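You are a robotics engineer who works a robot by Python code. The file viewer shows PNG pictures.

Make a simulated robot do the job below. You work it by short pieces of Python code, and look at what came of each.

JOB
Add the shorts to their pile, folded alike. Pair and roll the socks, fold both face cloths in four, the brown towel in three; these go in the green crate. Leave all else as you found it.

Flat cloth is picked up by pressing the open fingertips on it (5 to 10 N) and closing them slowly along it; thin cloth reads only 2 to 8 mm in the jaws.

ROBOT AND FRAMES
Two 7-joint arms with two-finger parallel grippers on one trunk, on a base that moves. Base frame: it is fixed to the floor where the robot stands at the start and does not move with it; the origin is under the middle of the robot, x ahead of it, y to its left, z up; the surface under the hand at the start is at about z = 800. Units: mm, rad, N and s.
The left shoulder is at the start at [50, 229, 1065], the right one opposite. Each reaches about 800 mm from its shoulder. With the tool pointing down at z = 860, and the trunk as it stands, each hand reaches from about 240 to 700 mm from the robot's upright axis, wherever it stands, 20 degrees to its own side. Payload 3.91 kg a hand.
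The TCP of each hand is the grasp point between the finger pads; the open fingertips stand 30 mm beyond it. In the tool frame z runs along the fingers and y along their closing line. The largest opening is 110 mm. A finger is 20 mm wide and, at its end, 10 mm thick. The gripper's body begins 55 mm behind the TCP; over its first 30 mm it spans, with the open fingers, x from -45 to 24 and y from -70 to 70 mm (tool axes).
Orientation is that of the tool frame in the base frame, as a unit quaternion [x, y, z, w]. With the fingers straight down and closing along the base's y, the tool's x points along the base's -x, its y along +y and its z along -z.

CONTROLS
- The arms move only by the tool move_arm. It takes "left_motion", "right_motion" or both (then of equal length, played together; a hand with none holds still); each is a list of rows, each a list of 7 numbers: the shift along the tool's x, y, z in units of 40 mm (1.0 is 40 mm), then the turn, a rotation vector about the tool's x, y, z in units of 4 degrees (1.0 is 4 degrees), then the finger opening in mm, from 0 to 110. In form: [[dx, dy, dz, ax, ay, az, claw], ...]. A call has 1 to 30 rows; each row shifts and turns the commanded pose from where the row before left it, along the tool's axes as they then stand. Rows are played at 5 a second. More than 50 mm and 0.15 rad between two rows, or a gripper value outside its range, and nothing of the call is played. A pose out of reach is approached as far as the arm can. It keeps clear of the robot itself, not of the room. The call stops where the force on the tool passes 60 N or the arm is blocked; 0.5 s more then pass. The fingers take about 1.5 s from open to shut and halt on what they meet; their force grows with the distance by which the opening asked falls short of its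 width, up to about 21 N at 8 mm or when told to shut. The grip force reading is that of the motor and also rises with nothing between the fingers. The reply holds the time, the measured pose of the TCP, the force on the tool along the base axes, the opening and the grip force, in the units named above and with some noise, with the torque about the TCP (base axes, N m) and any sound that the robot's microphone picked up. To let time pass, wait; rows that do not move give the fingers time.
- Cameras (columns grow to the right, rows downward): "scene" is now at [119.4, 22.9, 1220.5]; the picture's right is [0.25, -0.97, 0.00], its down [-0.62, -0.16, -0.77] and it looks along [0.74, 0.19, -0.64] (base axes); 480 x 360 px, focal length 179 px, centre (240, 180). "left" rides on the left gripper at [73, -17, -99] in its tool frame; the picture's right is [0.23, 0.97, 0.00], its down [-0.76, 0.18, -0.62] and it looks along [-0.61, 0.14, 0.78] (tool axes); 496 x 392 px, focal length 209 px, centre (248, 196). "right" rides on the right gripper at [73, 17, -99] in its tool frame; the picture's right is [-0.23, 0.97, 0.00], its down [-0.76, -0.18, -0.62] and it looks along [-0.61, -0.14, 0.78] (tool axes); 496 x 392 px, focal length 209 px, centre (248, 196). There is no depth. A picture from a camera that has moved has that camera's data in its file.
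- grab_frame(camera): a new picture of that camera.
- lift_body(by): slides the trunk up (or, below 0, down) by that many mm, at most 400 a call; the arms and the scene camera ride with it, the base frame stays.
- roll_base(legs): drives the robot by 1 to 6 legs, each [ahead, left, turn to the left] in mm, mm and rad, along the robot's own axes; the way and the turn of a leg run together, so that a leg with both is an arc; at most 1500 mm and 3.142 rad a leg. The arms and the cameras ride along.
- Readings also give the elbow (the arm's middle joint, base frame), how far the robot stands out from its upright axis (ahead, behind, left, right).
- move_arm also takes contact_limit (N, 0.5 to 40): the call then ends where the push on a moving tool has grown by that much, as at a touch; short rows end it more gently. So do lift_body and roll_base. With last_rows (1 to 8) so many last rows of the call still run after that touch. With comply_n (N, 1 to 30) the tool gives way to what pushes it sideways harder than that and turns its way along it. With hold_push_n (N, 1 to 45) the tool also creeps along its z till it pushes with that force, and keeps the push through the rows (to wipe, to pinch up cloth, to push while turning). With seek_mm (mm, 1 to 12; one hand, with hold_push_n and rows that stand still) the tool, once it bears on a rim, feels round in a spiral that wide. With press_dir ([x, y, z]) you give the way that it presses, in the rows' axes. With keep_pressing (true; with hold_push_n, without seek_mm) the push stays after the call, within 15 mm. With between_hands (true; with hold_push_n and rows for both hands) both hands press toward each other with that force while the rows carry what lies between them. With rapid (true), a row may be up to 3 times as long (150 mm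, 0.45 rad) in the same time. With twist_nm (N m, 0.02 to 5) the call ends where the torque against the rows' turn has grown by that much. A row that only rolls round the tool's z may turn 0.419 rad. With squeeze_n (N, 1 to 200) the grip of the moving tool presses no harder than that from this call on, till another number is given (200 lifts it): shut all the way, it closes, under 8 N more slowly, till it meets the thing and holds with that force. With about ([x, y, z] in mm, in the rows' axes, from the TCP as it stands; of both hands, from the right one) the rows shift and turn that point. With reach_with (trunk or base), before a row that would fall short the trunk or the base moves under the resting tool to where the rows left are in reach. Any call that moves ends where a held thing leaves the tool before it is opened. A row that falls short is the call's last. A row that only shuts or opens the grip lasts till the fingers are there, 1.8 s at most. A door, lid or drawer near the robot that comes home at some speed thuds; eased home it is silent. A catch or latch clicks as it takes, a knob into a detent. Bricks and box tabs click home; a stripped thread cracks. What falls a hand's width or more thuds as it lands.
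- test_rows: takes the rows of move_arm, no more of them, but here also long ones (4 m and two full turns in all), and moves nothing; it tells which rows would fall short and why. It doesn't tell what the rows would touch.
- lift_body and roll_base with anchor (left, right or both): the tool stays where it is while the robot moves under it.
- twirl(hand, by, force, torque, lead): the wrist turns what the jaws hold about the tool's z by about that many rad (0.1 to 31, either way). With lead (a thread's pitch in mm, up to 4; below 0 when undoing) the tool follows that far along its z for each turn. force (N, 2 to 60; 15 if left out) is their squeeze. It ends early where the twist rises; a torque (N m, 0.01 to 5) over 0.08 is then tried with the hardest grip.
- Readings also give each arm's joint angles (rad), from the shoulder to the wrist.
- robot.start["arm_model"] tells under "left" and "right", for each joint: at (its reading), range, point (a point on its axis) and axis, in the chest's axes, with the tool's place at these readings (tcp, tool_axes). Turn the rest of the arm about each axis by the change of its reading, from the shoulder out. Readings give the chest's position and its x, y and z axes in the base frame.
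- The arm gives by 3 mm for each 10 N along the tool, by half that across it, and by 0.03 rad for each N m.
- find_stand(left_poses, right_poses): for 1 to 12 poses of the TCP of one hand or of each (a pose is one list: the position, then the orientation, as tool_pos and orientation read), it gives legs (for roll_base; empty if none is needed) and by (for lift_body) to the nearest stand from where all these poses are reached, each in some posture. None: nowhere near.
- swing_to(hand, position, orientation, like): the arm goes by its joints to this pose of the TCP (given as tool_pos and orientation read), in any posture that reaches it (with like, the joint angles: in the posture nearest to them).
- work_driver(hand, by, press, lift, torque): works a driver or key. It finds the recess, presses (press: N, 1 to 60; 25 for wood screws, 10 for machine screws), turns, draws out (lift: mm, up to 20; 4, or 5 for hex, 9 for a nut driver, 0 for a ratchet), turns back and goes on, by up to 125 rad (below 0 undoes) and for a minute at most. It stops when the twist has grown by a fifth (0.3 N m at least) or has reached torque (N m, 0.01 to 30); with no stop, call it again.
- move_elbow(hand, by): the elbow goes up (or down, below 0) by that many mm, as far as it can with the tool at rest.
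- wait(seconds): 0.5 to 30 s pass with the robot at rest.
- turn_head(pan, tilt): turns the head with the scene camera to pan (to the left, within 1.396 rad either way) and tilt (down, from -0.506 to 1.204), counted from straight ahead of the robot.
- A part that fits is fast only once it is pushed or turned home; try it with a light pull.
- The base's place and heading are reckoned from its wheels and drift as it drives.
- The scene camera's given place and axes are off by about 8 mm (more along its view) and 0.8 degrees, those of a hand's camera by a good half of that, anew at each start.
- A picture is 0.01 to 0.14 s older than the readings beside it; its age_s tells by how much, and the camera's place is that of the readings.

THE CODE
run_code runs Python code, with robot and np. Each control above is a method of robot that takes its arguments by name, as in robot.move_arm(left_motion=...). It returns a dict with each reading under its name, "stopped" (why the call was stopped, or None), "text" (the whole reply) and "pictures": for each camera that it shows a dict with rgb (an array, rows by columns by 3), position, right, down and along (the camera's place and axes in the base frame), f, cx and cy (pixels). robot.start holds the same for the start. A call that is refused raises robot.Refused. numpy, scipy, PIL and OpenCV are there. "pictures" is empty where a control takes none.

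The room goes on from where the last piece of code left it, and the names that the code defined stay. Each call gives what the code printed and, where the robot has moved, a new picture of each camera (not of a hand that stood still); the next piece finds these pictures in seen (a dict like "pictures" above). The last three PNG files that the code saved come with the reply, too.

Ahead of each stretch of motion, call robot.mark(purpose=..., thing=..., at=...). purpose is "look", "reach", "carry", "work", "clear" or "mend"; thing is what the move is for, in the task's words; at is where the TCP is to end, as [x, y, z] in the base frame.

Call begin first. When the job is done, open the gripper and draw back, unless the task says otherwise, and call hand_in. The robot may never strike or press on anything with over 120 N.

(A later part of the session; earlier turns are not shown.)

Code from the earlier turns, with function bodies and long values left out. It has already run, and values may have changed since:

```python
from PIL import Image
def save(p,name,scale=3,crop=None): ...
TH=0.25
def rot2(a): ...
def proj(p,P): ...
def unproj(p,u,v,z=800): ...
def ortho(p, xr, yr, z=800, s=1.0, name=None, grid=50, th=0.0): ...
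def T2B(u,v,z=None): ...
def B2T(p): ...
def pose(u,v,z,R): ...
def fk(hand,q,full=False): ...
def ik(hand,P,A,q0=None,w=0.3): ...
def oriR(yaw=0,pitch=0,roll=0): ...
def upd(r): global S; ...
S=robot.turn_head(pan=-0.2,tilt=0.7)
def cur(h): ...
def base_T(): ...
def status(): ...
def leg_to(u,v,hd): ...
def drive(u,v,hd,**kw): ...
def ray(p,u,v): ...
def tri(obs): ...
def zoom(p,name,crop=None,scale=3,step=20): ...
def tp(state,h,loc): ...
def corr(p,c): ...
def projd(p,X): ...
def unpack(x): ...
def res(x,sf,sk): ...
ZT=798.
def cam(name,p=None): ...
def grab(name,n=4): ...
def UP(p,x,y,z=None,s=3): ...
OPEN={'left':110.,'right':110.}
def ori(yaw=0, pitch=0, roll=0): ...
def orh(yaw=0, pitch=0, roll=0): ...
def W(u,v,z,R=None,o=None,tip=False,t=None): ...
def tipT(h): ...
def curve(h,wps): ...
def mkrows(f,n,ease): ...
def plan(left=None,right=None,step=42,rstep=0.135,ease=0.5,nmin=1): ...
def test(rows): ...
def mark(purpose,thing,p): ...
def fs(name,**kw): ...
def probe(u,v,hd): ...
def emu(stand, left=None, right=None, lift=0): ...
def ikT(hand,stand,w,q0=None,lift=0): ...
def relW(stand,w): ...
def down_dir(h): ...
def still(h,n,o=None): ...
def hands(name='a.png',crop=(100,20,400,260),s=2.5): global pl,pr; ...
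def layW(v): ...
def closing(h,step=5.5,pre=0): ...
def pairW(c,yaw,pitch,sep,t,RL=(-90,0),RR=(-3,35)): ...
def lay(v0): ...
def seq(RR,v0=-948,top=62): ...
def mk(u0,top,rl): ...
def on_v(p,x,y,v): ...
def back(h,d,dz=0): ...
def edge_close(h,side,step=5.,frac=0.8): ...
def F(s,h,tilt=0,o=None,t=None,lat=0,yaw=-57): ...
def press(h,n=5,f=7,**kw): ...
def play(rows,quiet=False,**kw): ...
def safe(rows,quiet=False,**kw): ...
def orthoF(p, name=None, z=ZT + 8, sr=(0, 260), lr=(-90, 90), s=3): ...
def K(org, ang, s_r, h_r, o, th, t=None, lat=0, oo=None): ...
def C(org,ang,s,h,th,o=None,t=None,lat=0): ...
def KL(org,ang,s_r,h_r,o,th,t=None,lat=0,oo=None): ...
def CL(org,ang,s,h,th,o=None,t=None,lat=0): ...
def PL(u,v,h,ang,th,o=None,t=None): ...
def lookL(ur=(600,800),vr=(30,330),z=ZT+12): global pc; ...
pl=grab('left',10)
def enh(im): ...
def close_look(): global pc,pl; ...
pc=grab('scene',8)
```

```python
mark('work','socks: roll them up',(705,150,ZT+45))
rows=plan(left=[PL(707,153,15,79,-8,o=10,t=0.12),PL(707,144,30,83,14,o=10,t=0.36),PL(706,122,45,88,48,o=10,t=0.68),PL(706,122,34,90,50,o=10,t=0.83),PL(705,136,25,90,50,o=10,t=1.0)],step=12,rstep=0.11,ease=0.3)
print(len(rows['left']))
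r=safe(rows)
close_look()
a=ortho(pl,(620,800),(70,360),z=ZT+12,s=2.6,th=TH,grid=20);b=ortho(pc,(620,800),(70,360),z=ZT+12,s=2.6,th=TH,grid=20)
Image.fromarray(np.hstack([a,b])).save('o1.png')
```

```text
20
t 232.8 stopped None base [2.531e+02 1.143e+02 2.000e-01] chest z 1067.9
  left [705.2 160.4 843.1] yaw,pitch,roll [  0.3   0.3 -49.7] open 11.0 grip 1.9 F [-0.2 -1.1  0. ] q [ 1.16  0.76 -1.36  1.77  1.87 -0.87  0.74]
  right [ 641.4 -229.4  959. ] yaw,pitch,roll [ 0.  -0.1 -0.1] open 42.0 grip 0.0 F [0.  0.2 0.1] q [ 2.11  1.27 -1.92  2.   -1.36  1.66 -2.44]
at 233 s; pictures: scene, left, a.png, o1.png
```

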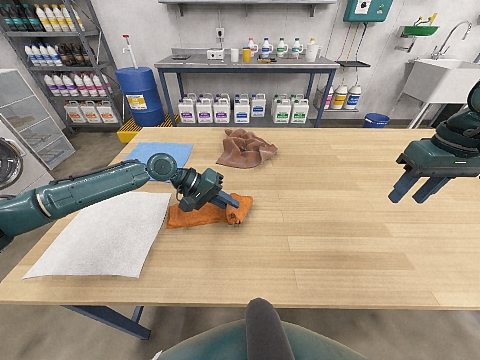

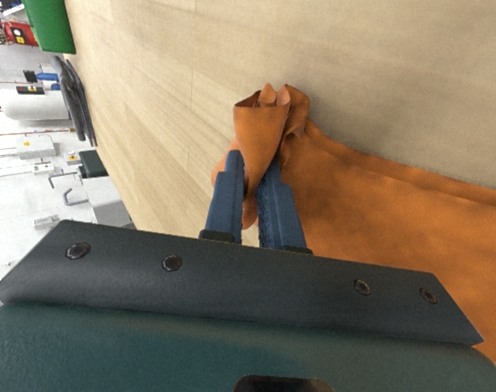

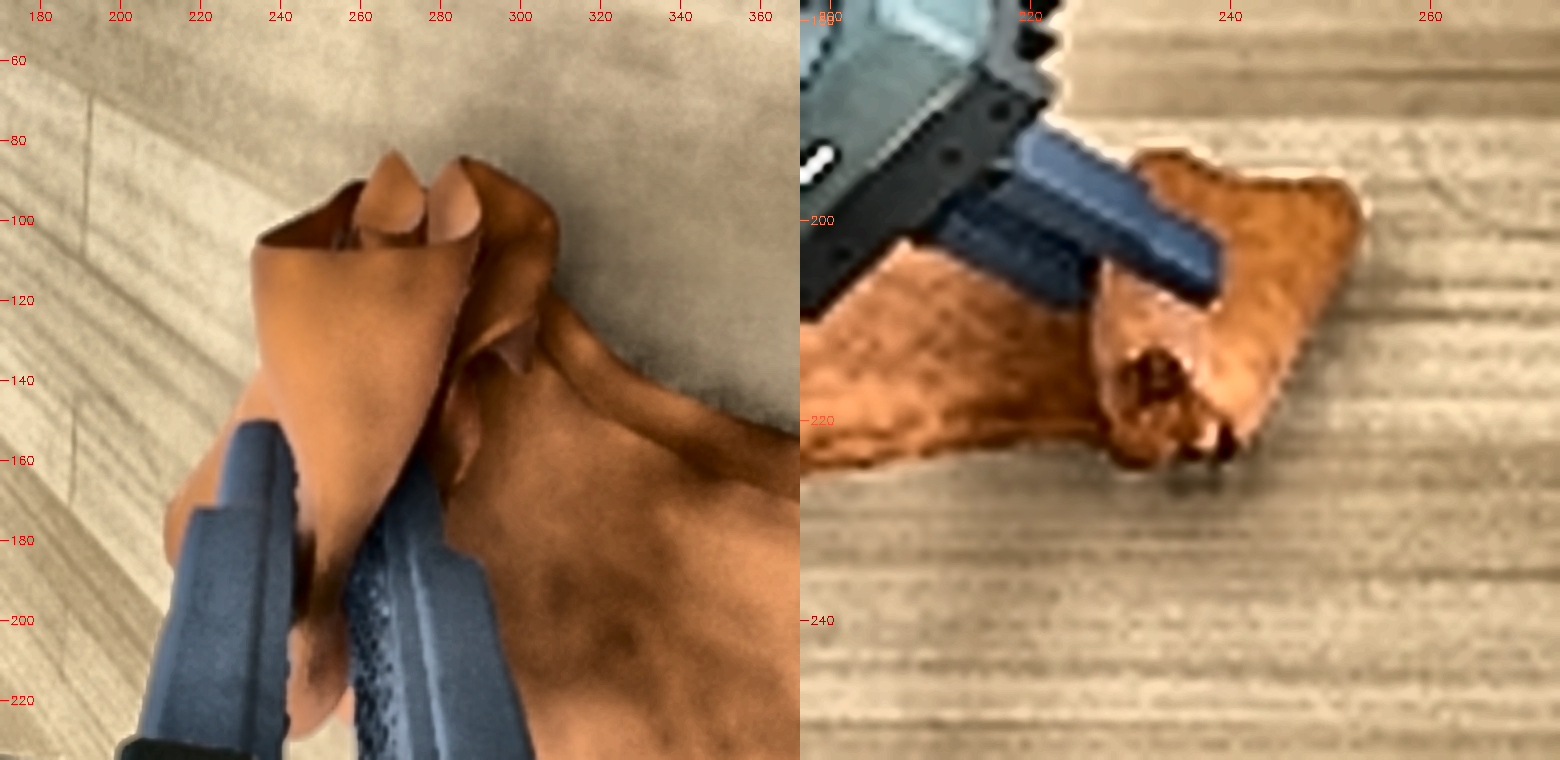

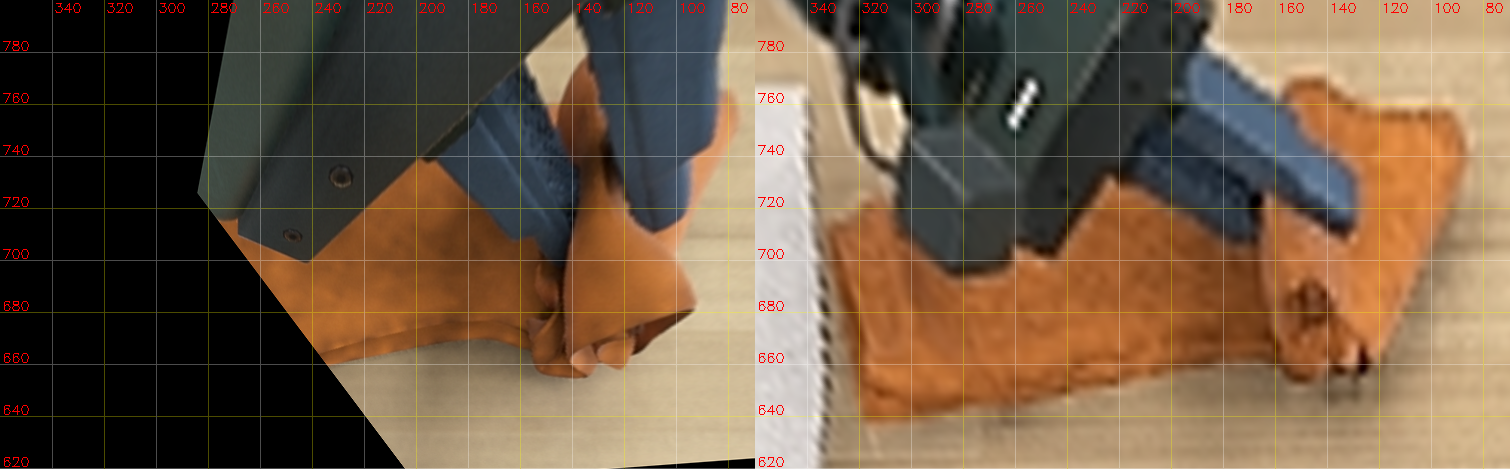

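```python
mark('work','socks: roll them up',(705,135,ZT+95))
rows=plan(left=[PL(705,144,25,90,50,o=16,t=0.16),PL(704,168,33,90,50,o=18,t=0.38),PL(704,182,62,90,36,o=34,t=0.6),PL(706,140,70,88,-15,o=70,t=1.0)],step=16,rstep=0.135,ease=0.3)
print(len(rows['left']))
r=safe(rows)
close_look()
a=ortho(pl,(620,800),(70,360),z=ZT+15,s=2.6,th=TH,grid=20);b=ortho(pc,(620,800),(70,360),z=ZT+15,s=2.6,th=TH,grid=20)
Image.fromarray(np.hstack([a,b])).save('o1.png')
```

```text
19
t 237.1 stopped None base [2.531e+02 1.143e+02 2.000e-01] chest z 1068.4
  left [705.5 131.6 901.2] yaw,pitch,roll [-2.   0.6 15.4] open 70.4 grip 0.2 F [0.7 1.1 0.2] q [ 1.7   0.14 -1.69  1.47  1.64 -1.74  1.27]
  right [ 641.  -229.3  959.1] yaw,pitch,roll [ 0.  -0.1 -0.2] open 42.0 grip 0.0 F [0.1 0.4 0.1] q [ 2.11  1.27 -1.92  2.   -1.36  1.66 -2.44]
at 237 s; pictures: scene, left, a.png, o1.png
```

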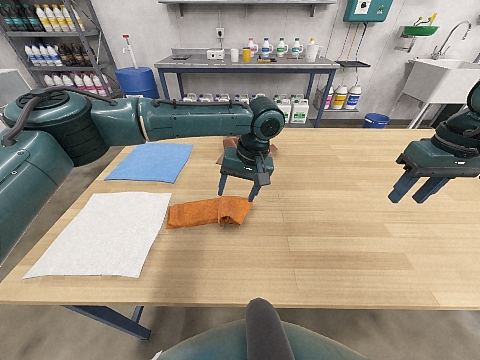

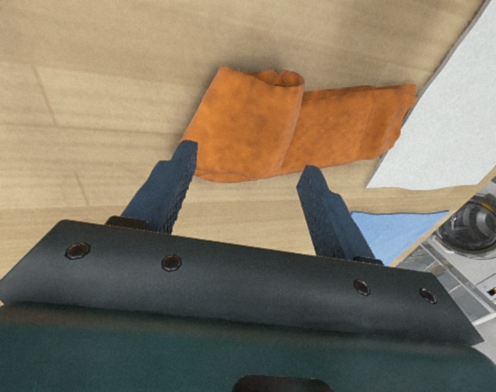

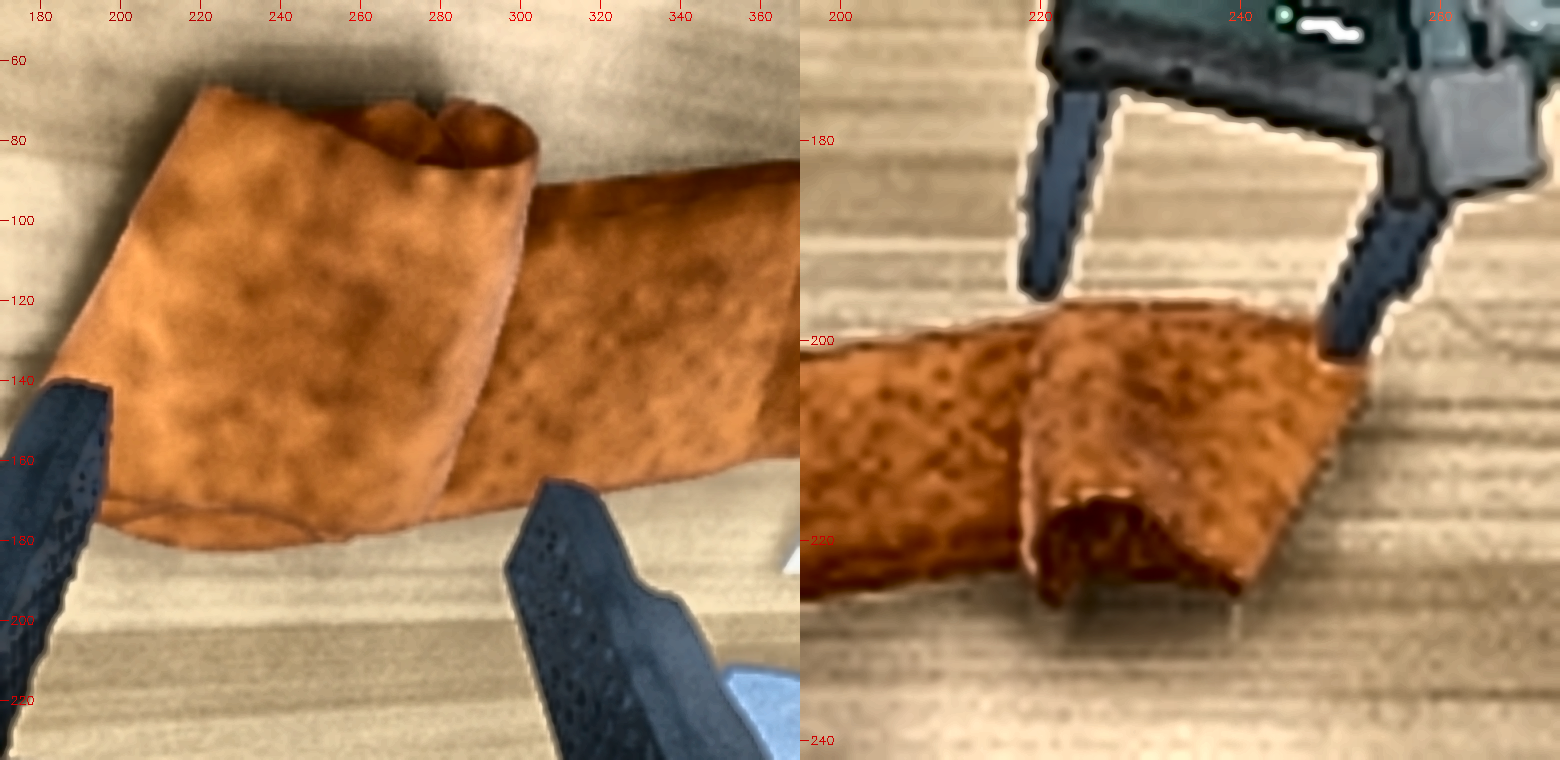

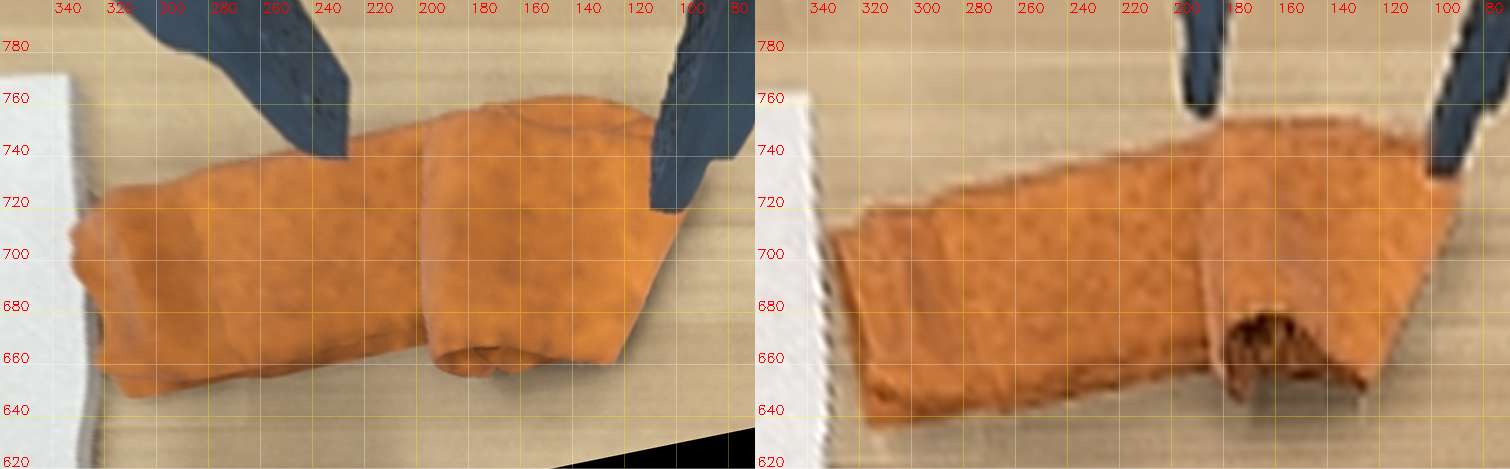

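```python
org=(716,92); ang=93
mark('reach','socks: rear fold of the roll',(715,115,ZT+35))
rows=plan(left=[KL(org,ang,-2,30,54,-15,t=0.55),KL(org,ang,-1,3,54,-15,t=1.0)],step=16,rstep=0.12,ease=0.5)
r=safe(rows,quiet=True)
press('left',n=4,f=6,press_dir=down_dir('left'))
close_look()
status()
```

```text
pressed left [714.4 116.8 809.6] [-0.3, 1.6, 5.3]
t 239.6 stopped None base [2.531e+02 1.143e+02 2.000e-01] chest z 1068.7
  left [714.7 109.1 838.6] yaw,pitch,roll [ 2.8 -0.7 15. ] open 54.6 grip 0.0 F [0.1 1.6 5.3] q [ 1.6   0.04 -1.77  1.34  1.58 -1.64  1.32]
  right [ 640.8 -229.5  959.1] yaw,pitch,roll [ 0.  -0.1 -0.2] open 42.0 grip 0.1 F [0.  0.2 0.1] q [ 2.11  1.27 -1.92  2.   -1.36  1.66 -2.44]
at 240 s; pictures: scene, left, a.png
```

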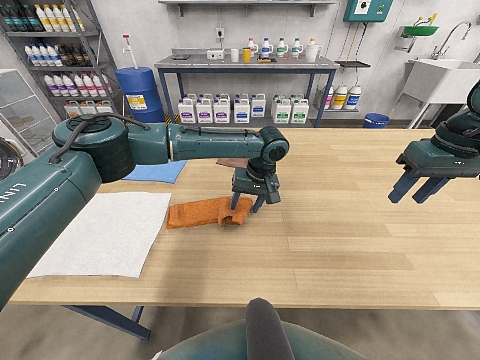

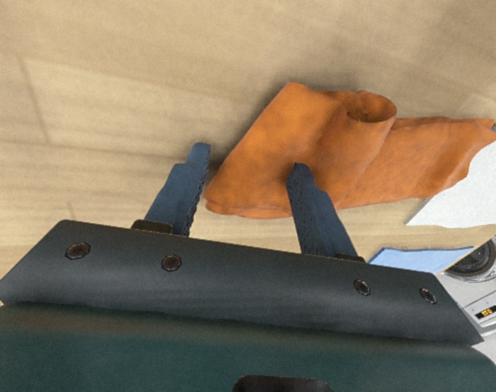

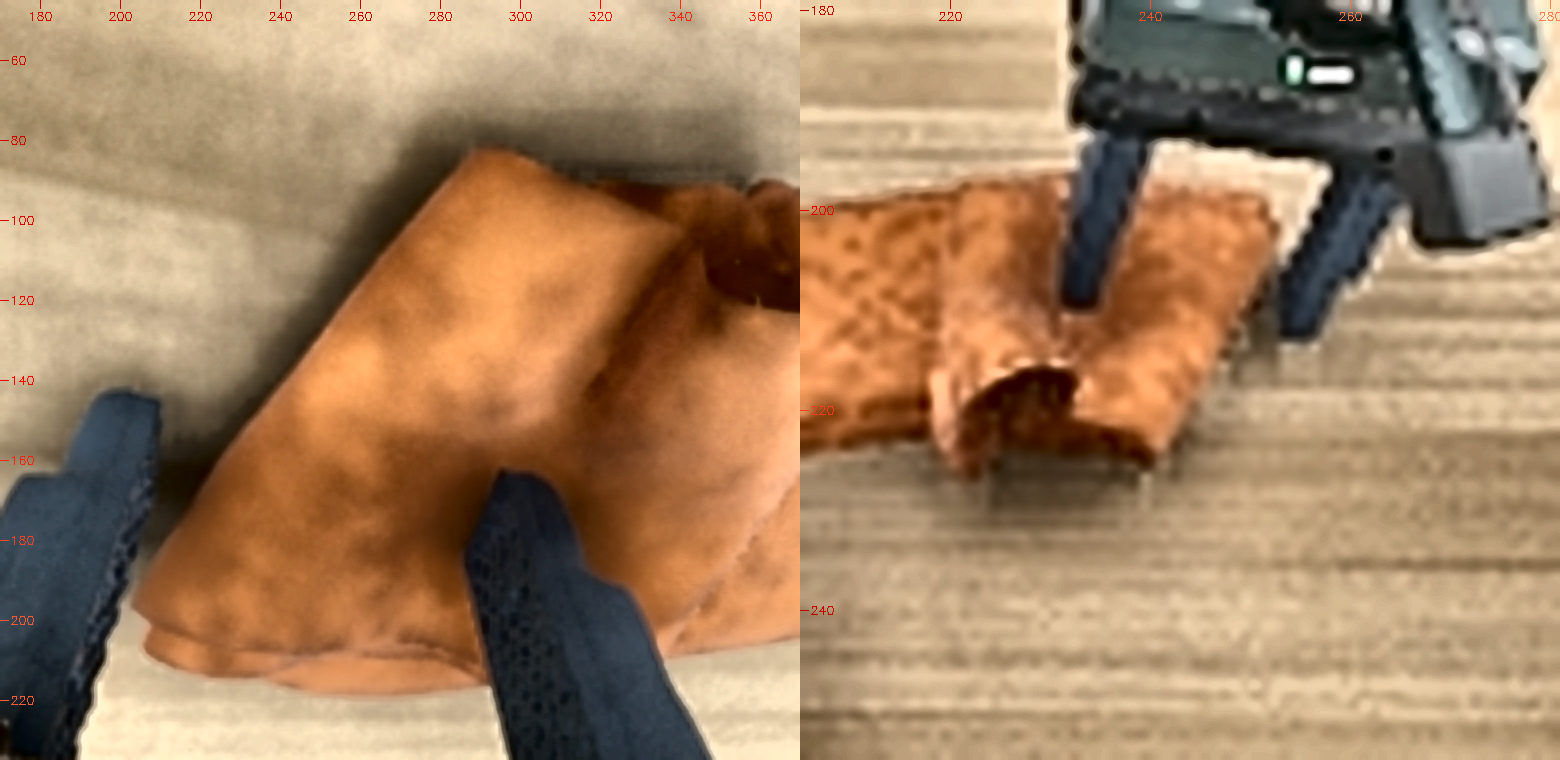

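```python
mark('work','socks: roll them up',(700,265,ZT+45))
r=play({'left':edge_close('left',+1,5.5,0.85)+still('left',1,0.)},hold_push_n=6,press_dir=down_dir('left'))
print(tipT('left'))
close_look()
```

```text
t 246.8 stopped None base [2.531e+02 1.143e+02 2.000e-01] chest z 1068.6
  left [714.6 126.8 838.4] yaw,pitch,roll [ 3.2 -0.7 14.6] open 8.4 grip 7.9 F [ 0.7 -0.9  6. ] q [ 1.6   0.11 -1.76  1.4   1.57 -1.64  1.33]
  right [ 640.7 -229.7  959. ] yaw,pitch,roll [ 0.  -0.1 -0.1] open 42.0 grip 0.1 F [0.1 0.2 0.1] q [ 2.11  1.27 -1.92  2.   -1.36  1.66 -2.44]
[714.24168187 134.32288112 809.37287559]
at 247 s; pictures: scene, left, a.png
```

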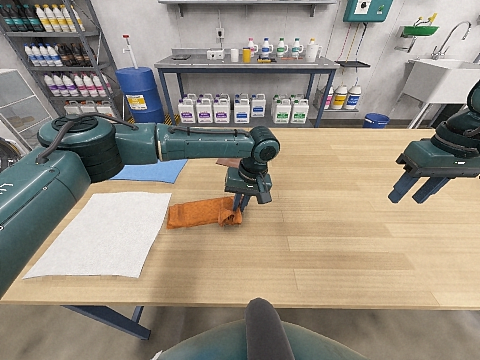

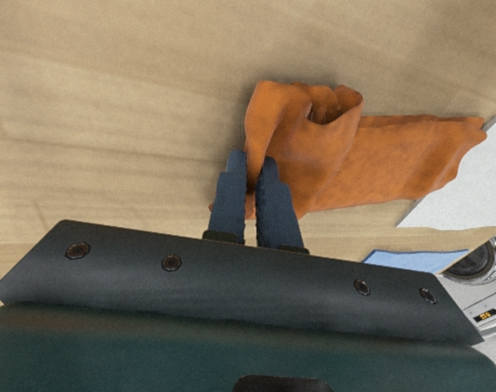

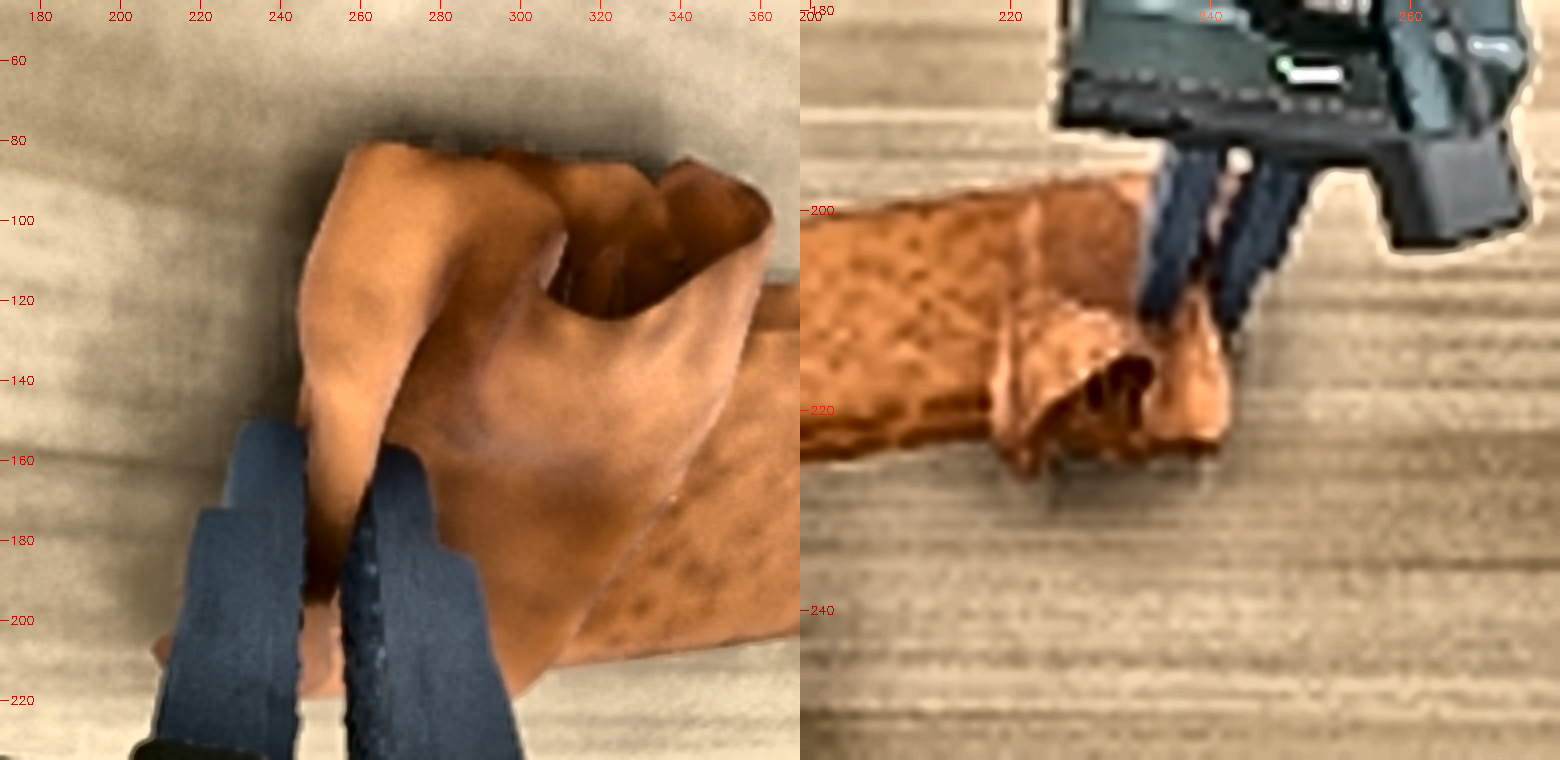

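```python
status(); print(tipT('left'), OPEN)
lookL(ur=(620,800),vr=(70,360))
```

```text
t 246.8 stopped None base [2.531e+02 1.143e+02 2.000e-01] chest z 1068.6
  left [714.6 126.8 838.4] yaw,pitch,roll [ 3.2 -0.7 14.6] open 8.4 grip 7.9 F [ 0.7 -0.9  6. ] q [ 1.6   0.11 -1.76  1.4   1.57 -1.64  1.33]
  right [ 640.7 -229.7  959. ] yaw,pitch,roll [ 0.  -0.1 -0.1] open 42.0 grip 0.1 F [0.1 0.2 0.1] q [ 2.11  1.27 -1.92  2.   -1.36  1.66 -2.44]
[714.24168187 134.32288112 809.37287559] {'left': 0.0, 'right': 44.0}
at 247 s; pictures: a.png, o1.png
```

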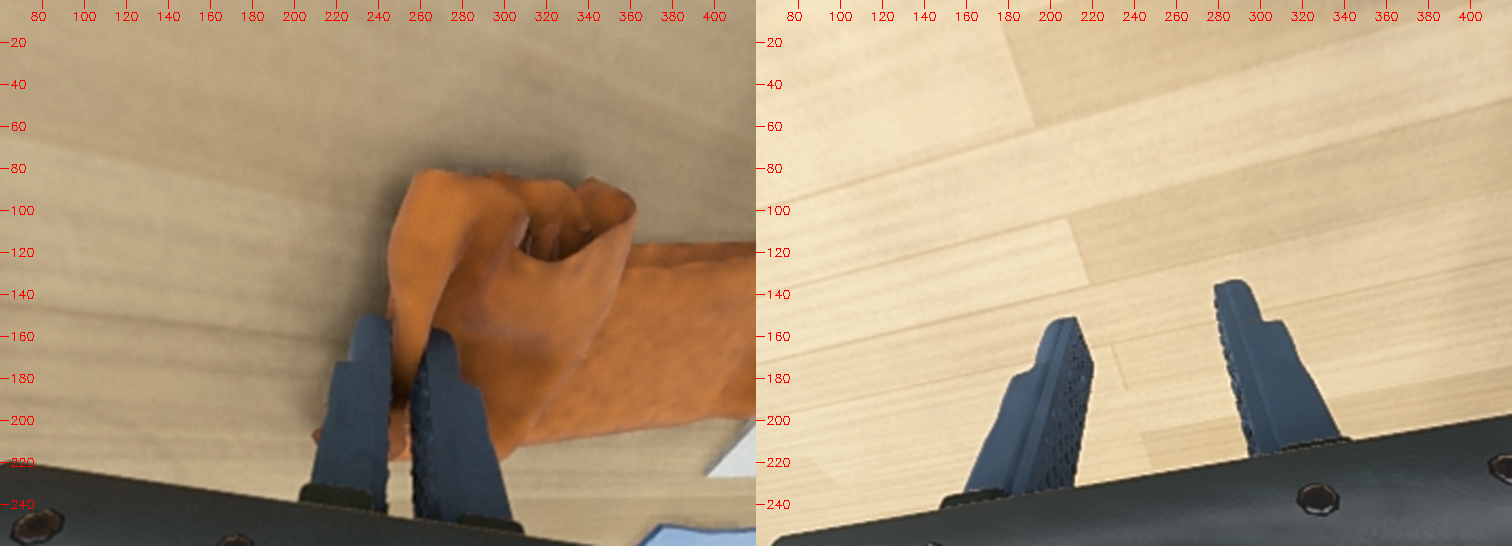

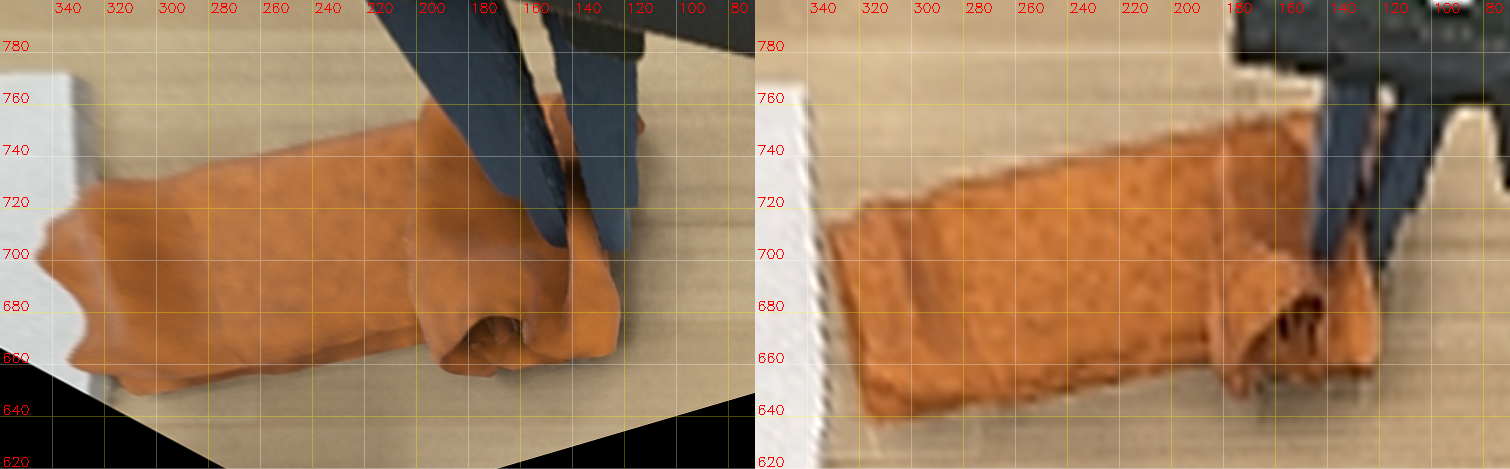

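```python
mark('work','socks: roll them up',(701,262,ZT+45))
rows=plan(left=[PL(714,139,30,93,0,t=0.17),PL(712,160,49,94,22,t=0.38),PL(708,193,55,95,42,t=0.6),PL(704,223,44,96,50,t=0.81),PL(702,240,26,97,50,t=1.0)],step=13,rstep=0.12,ease=0.3)
print(len(rows['left']))
r=safe(rows)
close_look()
a=ortho(pl,(620,800),(100,390),z=ZT+15,s=2.6,th=TH,grid=20);b=ortho(pc,(620,800),(100,390),z=ZT+15,s=2.6,th=TH,grid=20)
Image.fromarray(np.hstack([a,b])).save('o1.png')
```

```text
18
t 250.8 stopped None base [2.531e+02 1.143e+02 2.000e-01] chest z 1068.4
  left [699.  262.8 844.7] yaw,pitch,roll [ 10.6   7.9 -49.2] open 7.9 grip 6.8 F [ 0.3 -1.2  0.6] q [ 1.1   1.05 -1.3   1.85  1.99 -0.88  0.62]
  right [ 640.9 -229.6  959. ] yaw,pitch,roll [ 0.  -0.1 -0.1] open 42.0 grip 0.0 F [-0.   0.3  0.1] q [ 2.11  1.27 -1.92  2.   -1.36  1.66 -2.44]
at 251 s; pictures: scene, left, a.png, o1.png
```

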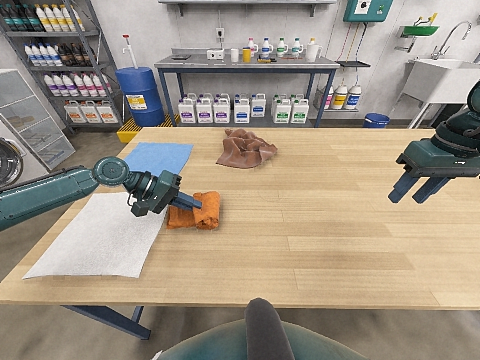

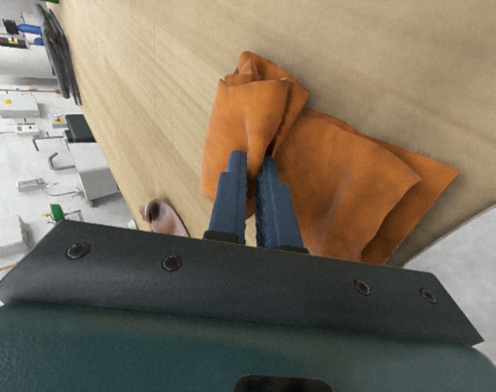

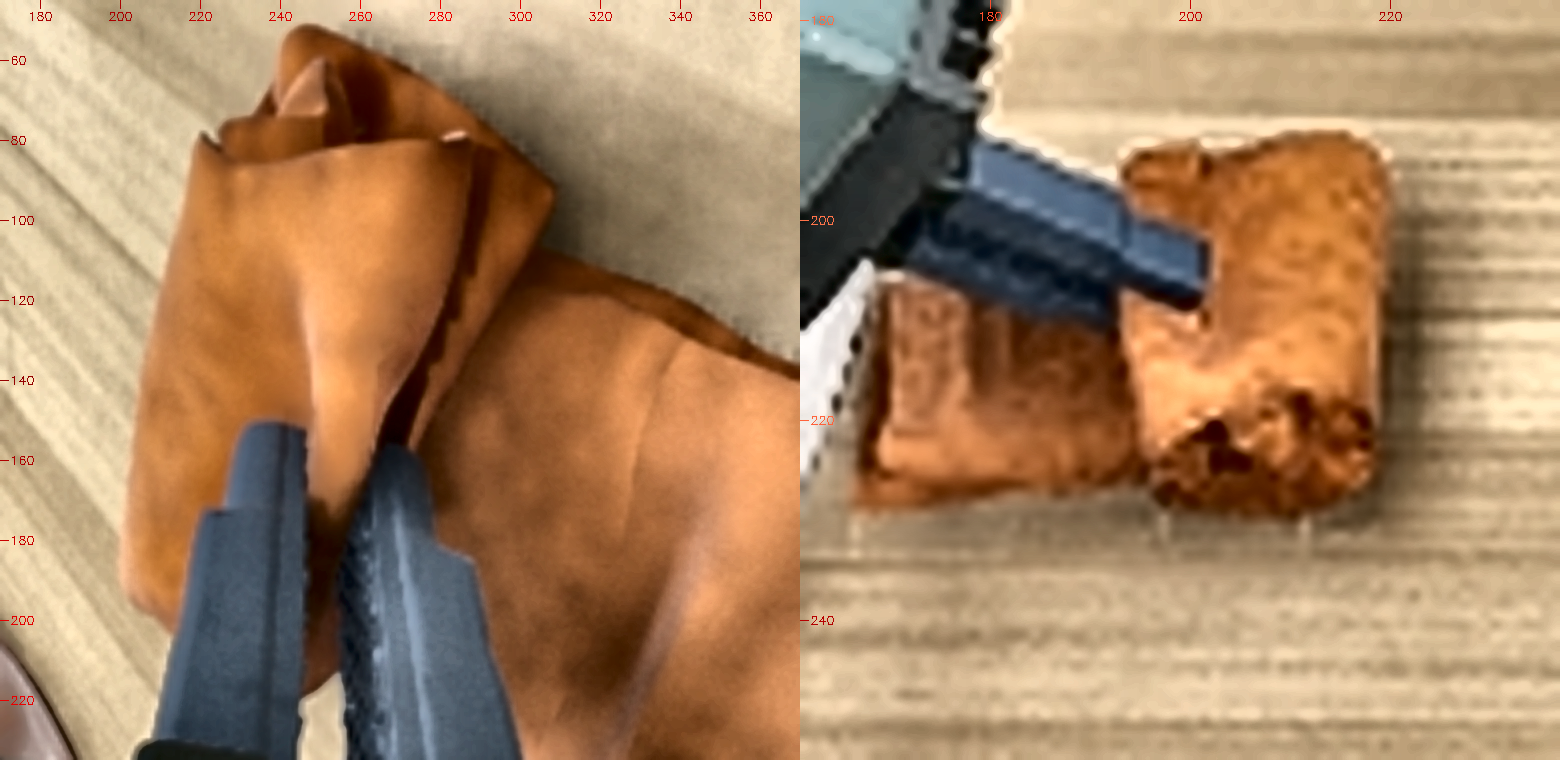

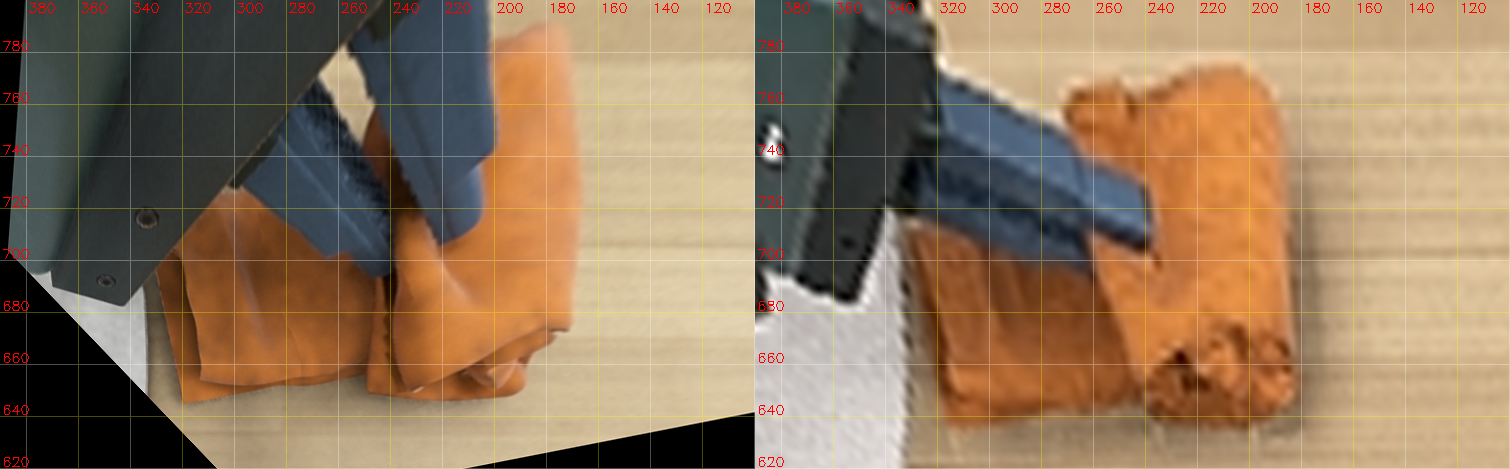

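```python
mark('work','socks: roll them up',(703,218,ZT+100))
rows=plan(left=[PL(702,244,26,97,50,o=15,t=0.2),PL(699,266,35,97,50,o=18,t=0.4),PL(698,272,66,96,34,o=36,t=0.62),PL(703,228,72,95,-15,o=70,t=1.0)],step=16,rstep=0.135,ease=0.3)
print(len(rows['left']))
r=safe(rows)
close_look()
a=ortho(pl,(620,800),(100,390),z=ZT+15,s=2.6,th=TH,grid=20);b=ortho(pc,(620,800),(100,390),z=ZT+15,s=2.6,th=TH,grid=20)
Image.fromarray(np.hstack([a,b])).save('o1.png')
```

```text
19
t 255.2 stopped None base [2.531e+02 1.143e+02 2.000e-01] chest z 1069.2
  left [703.6 220.3 903.1] yaw,pitch,roll [ 5.1 -1.2 14.7] open 69.5 grip 0.0 F [0.5 0.7 0.7] q [ 1.68  0.42 -1.65  1.66  1.6  -1.78  1.32]
  right [ 640.9 -229.5  959. ] yaw,pitch,roll [ 0.  -0.1 -0.1] open 42.0 grip 0.0 F [-0.1  0.1  0.2] q [ 2.11  1.27 -1.92  2.   -1.36  1.66 -2.44]
at 255 s; pictures: scene, left, a.png, o1.png
```

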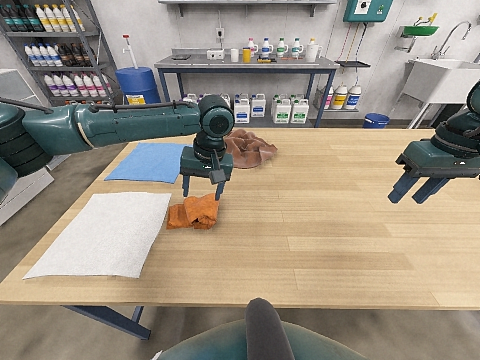

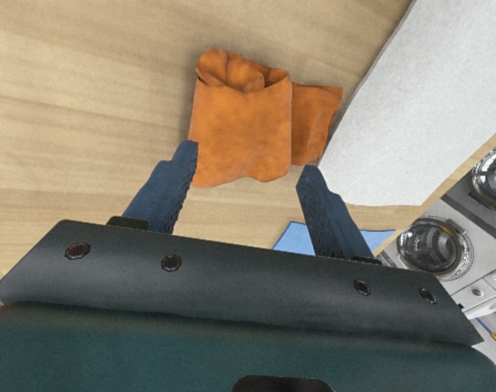

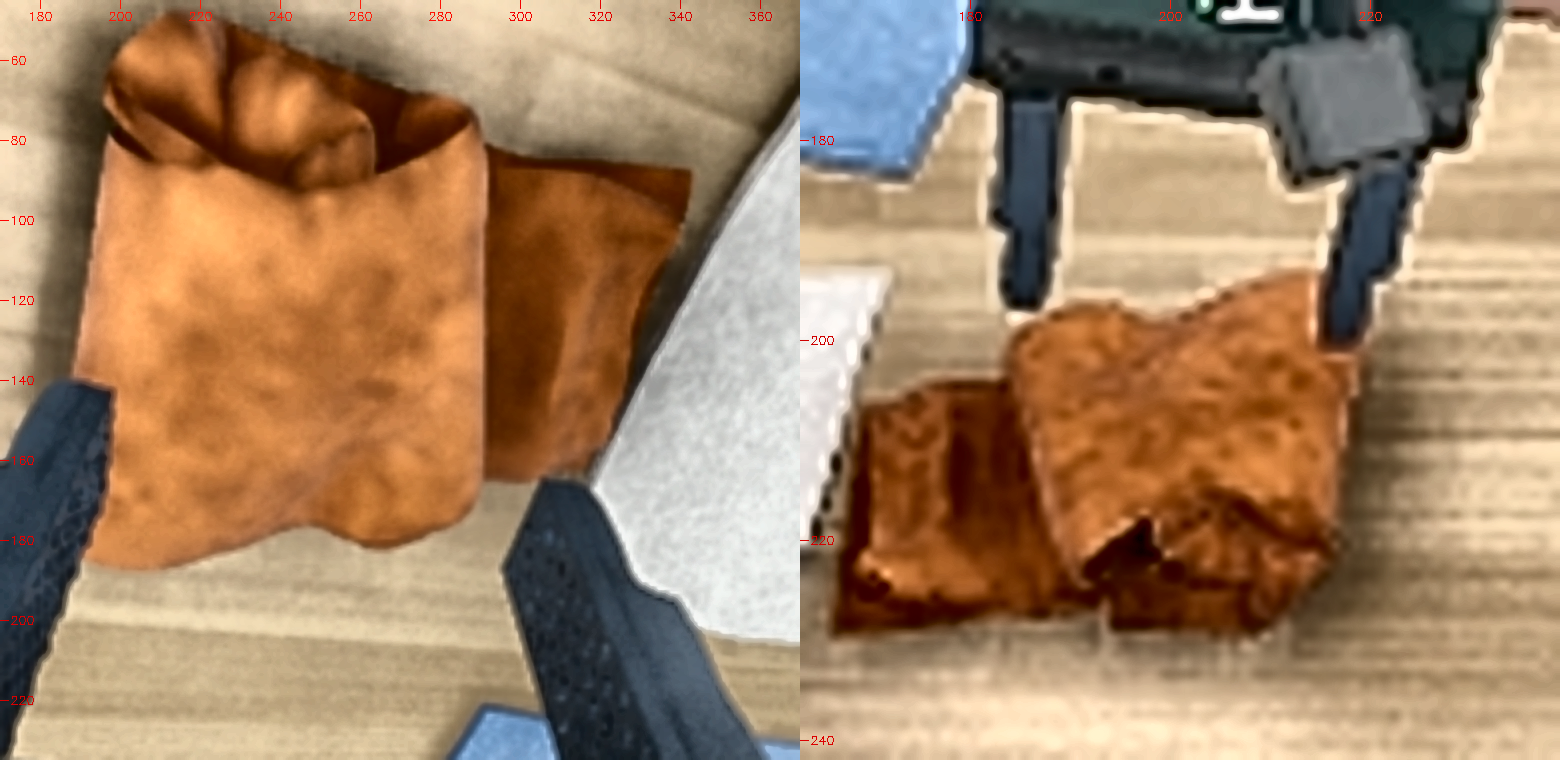

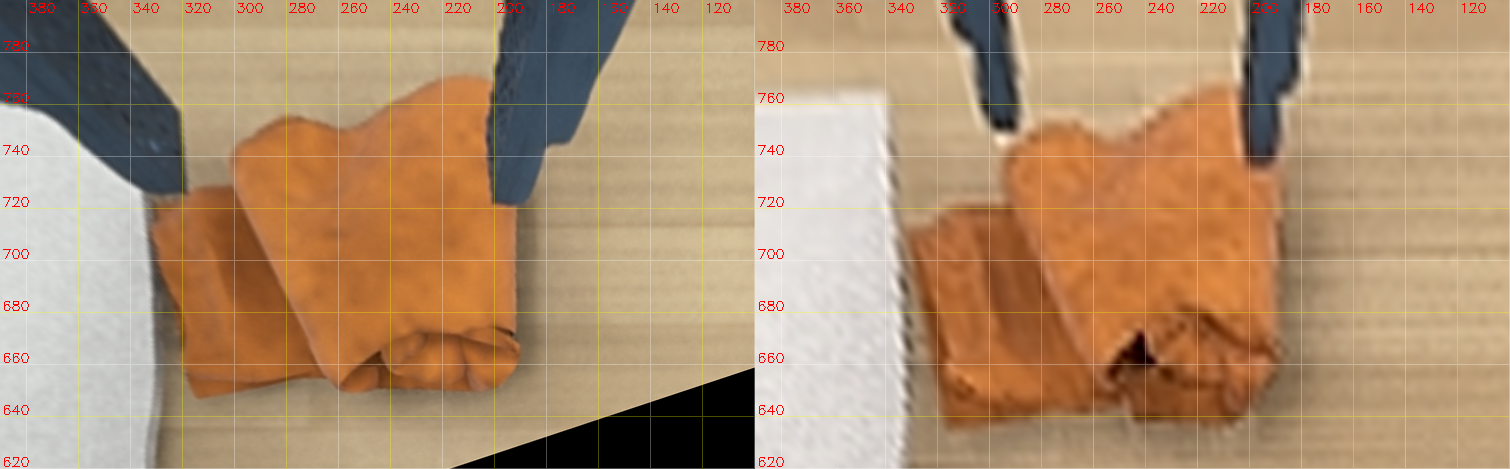

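```python
org=(710,185); ang=97
mark('reach','socks: the roll',(707,210,ZT+38))
rows=plan(left=[KL(org,ang,-2,34,68,-14,t=0.5),KL(org,ang,-1,4,68,-14,t=1.0)],step=16,rstep=0.12,ease=0.5)
r=safe(rows,quiet=True)
print(tipT('left'),S['left_contact_force'])
mark('work','socks: roll them up',(704,232,ZT+40))
rows=plan(left=[KL(org,ang,14,2,52,-13,t=0.35),KL(org,ang,30,5,35,-8,t=0.7),KL(org,ang,41,10,22,0,t=1.0)],step=5,rstep=0.06,ease=0.0,nmin=8)
print(len(rows['left']))
rows['left']+=still('left',1,22.)
r=safe(rows)
close_look()
```

```text
[705.80446057 217.57367987 812.80940881] [0.4, 0.6, 0.9]
8
>> ['stopped in row 9 (left hand): the held thing left the tool; the commanded pose is now the measured one']
t 259.3 stopped stopped in row 9 (left hand): the held thing left the tool; the commanded pose is now the measured one base [2.531e+02 1.143e+02 2.000e-01] chest z 1067.4
  left [703.9 235.6 844.1] yaw,pitch,roll [7.4 0.2 0.2] open 22.0 grip 3.1 F [0.5 0.4 2.2] q [ 1.54  0.61 -1.64  1.77  1.52 -1.49  1.29]
  right [ 640.8 -229.6  959. ] yaw,pitch,roll [ 0.  -0.1 -0.1] open 42.0 grip 0.1 F [-0.1  0.3 -0.1] q [ 2.11  1.27 -1.92  1.99 -1.36  1.66 -2.44]
at 260 s; pictures: scene, left, a.png
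```

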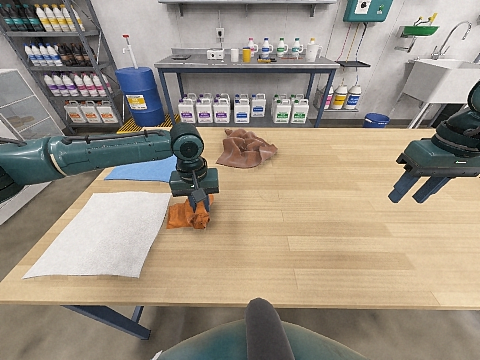

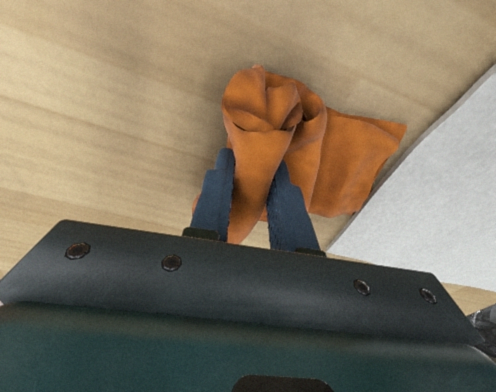

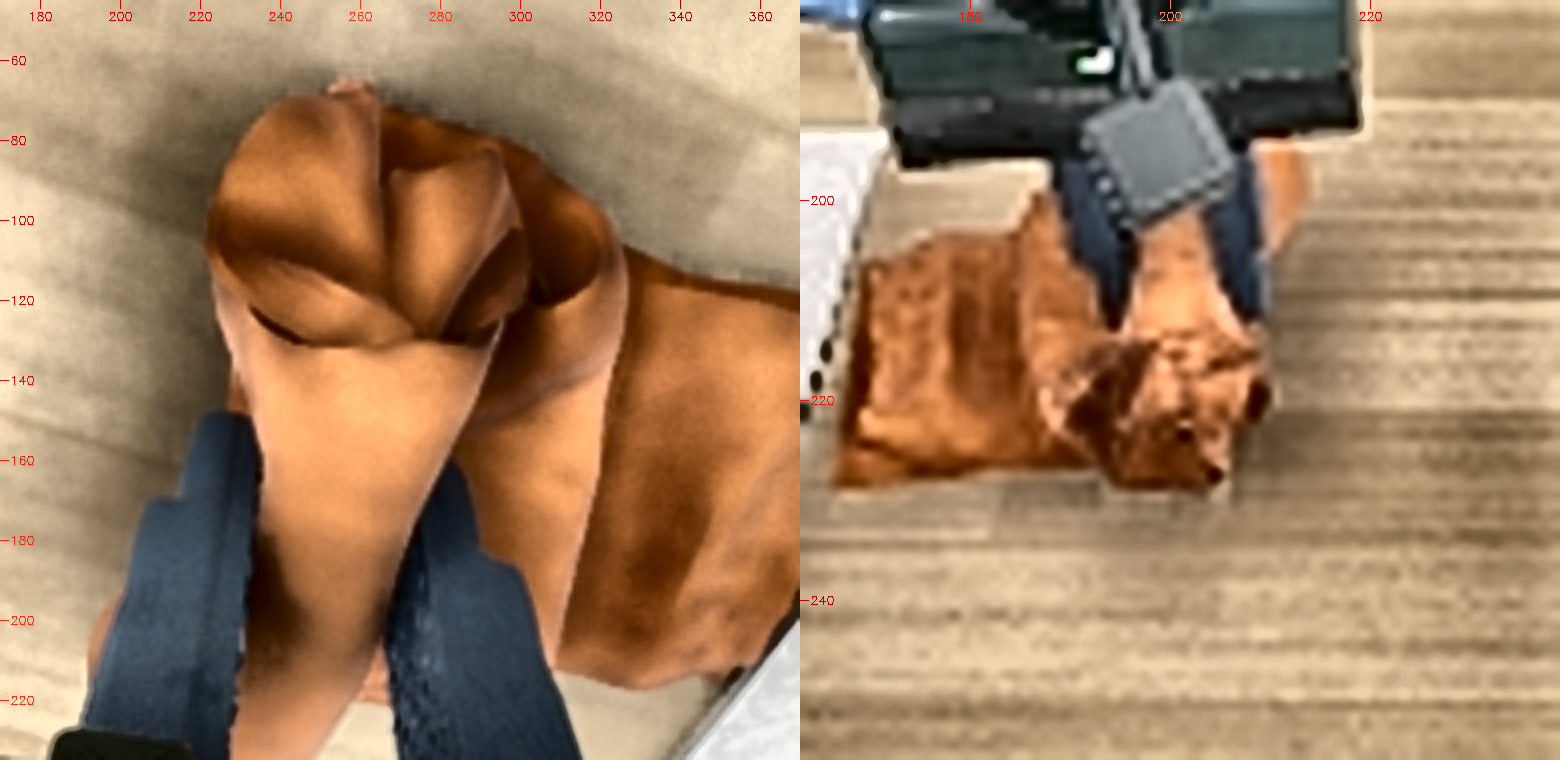

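```python
mark('work','socks: roll them up',(698,280,ZT+48))
rows=plan(left=[PL(703,240,22,97,16,o=18,t=0.33),PL(702,247,29,98,36,o=18,t=0.66),PL(700,258,28,99,52,o=18,t=1.0)],step=10,rstep=0.11,ease=0.3)
print(len(rows['left']))
r=safe(rows)
close_look()
a=ortho(pl,(620,800),(100,390),z=ZT+15,s=2.6,th=TH,grid=20);b=ortho(pc,(620,800),(100,390),z=ZT+15,s=2.6,th=TH,grid=20)
Image.fromarray(np.hstack([a,b])).save('o1.png')
```

```text
12
>> ['stopped in row 7 (left hand): the held thing left the tool; the commanded pose is now the measured one']
t 261.5 stopped stopped in row 7 (left hand): the held thing left the tool; the commanded pose is now the measured one base [2.531e+02 1.143e+02 2.000e-01] chest z 1067.5
  left [700.2 259.  854.2] yaw,pitch,roll [  8.8   4.5 -29.1] open 19.1 grip 2.8 F [-0.3 -0.1 -0.2] q [ 1.35  0.95 -1.45  1.89  1.7  -1.11  1.  ]
  right [ 640.8 -229.5  959.1] yaw,pitch,roll [ 0.  -0.1 -0.1] open 42.0 grip 0.0 F [-0.1  0.1  0. ] q [ 2.11  1.27 -1.92  1.99 -1.36  1.66 -2.44]
at 262 s; pictures: scene, left, a.png, o1.png
```

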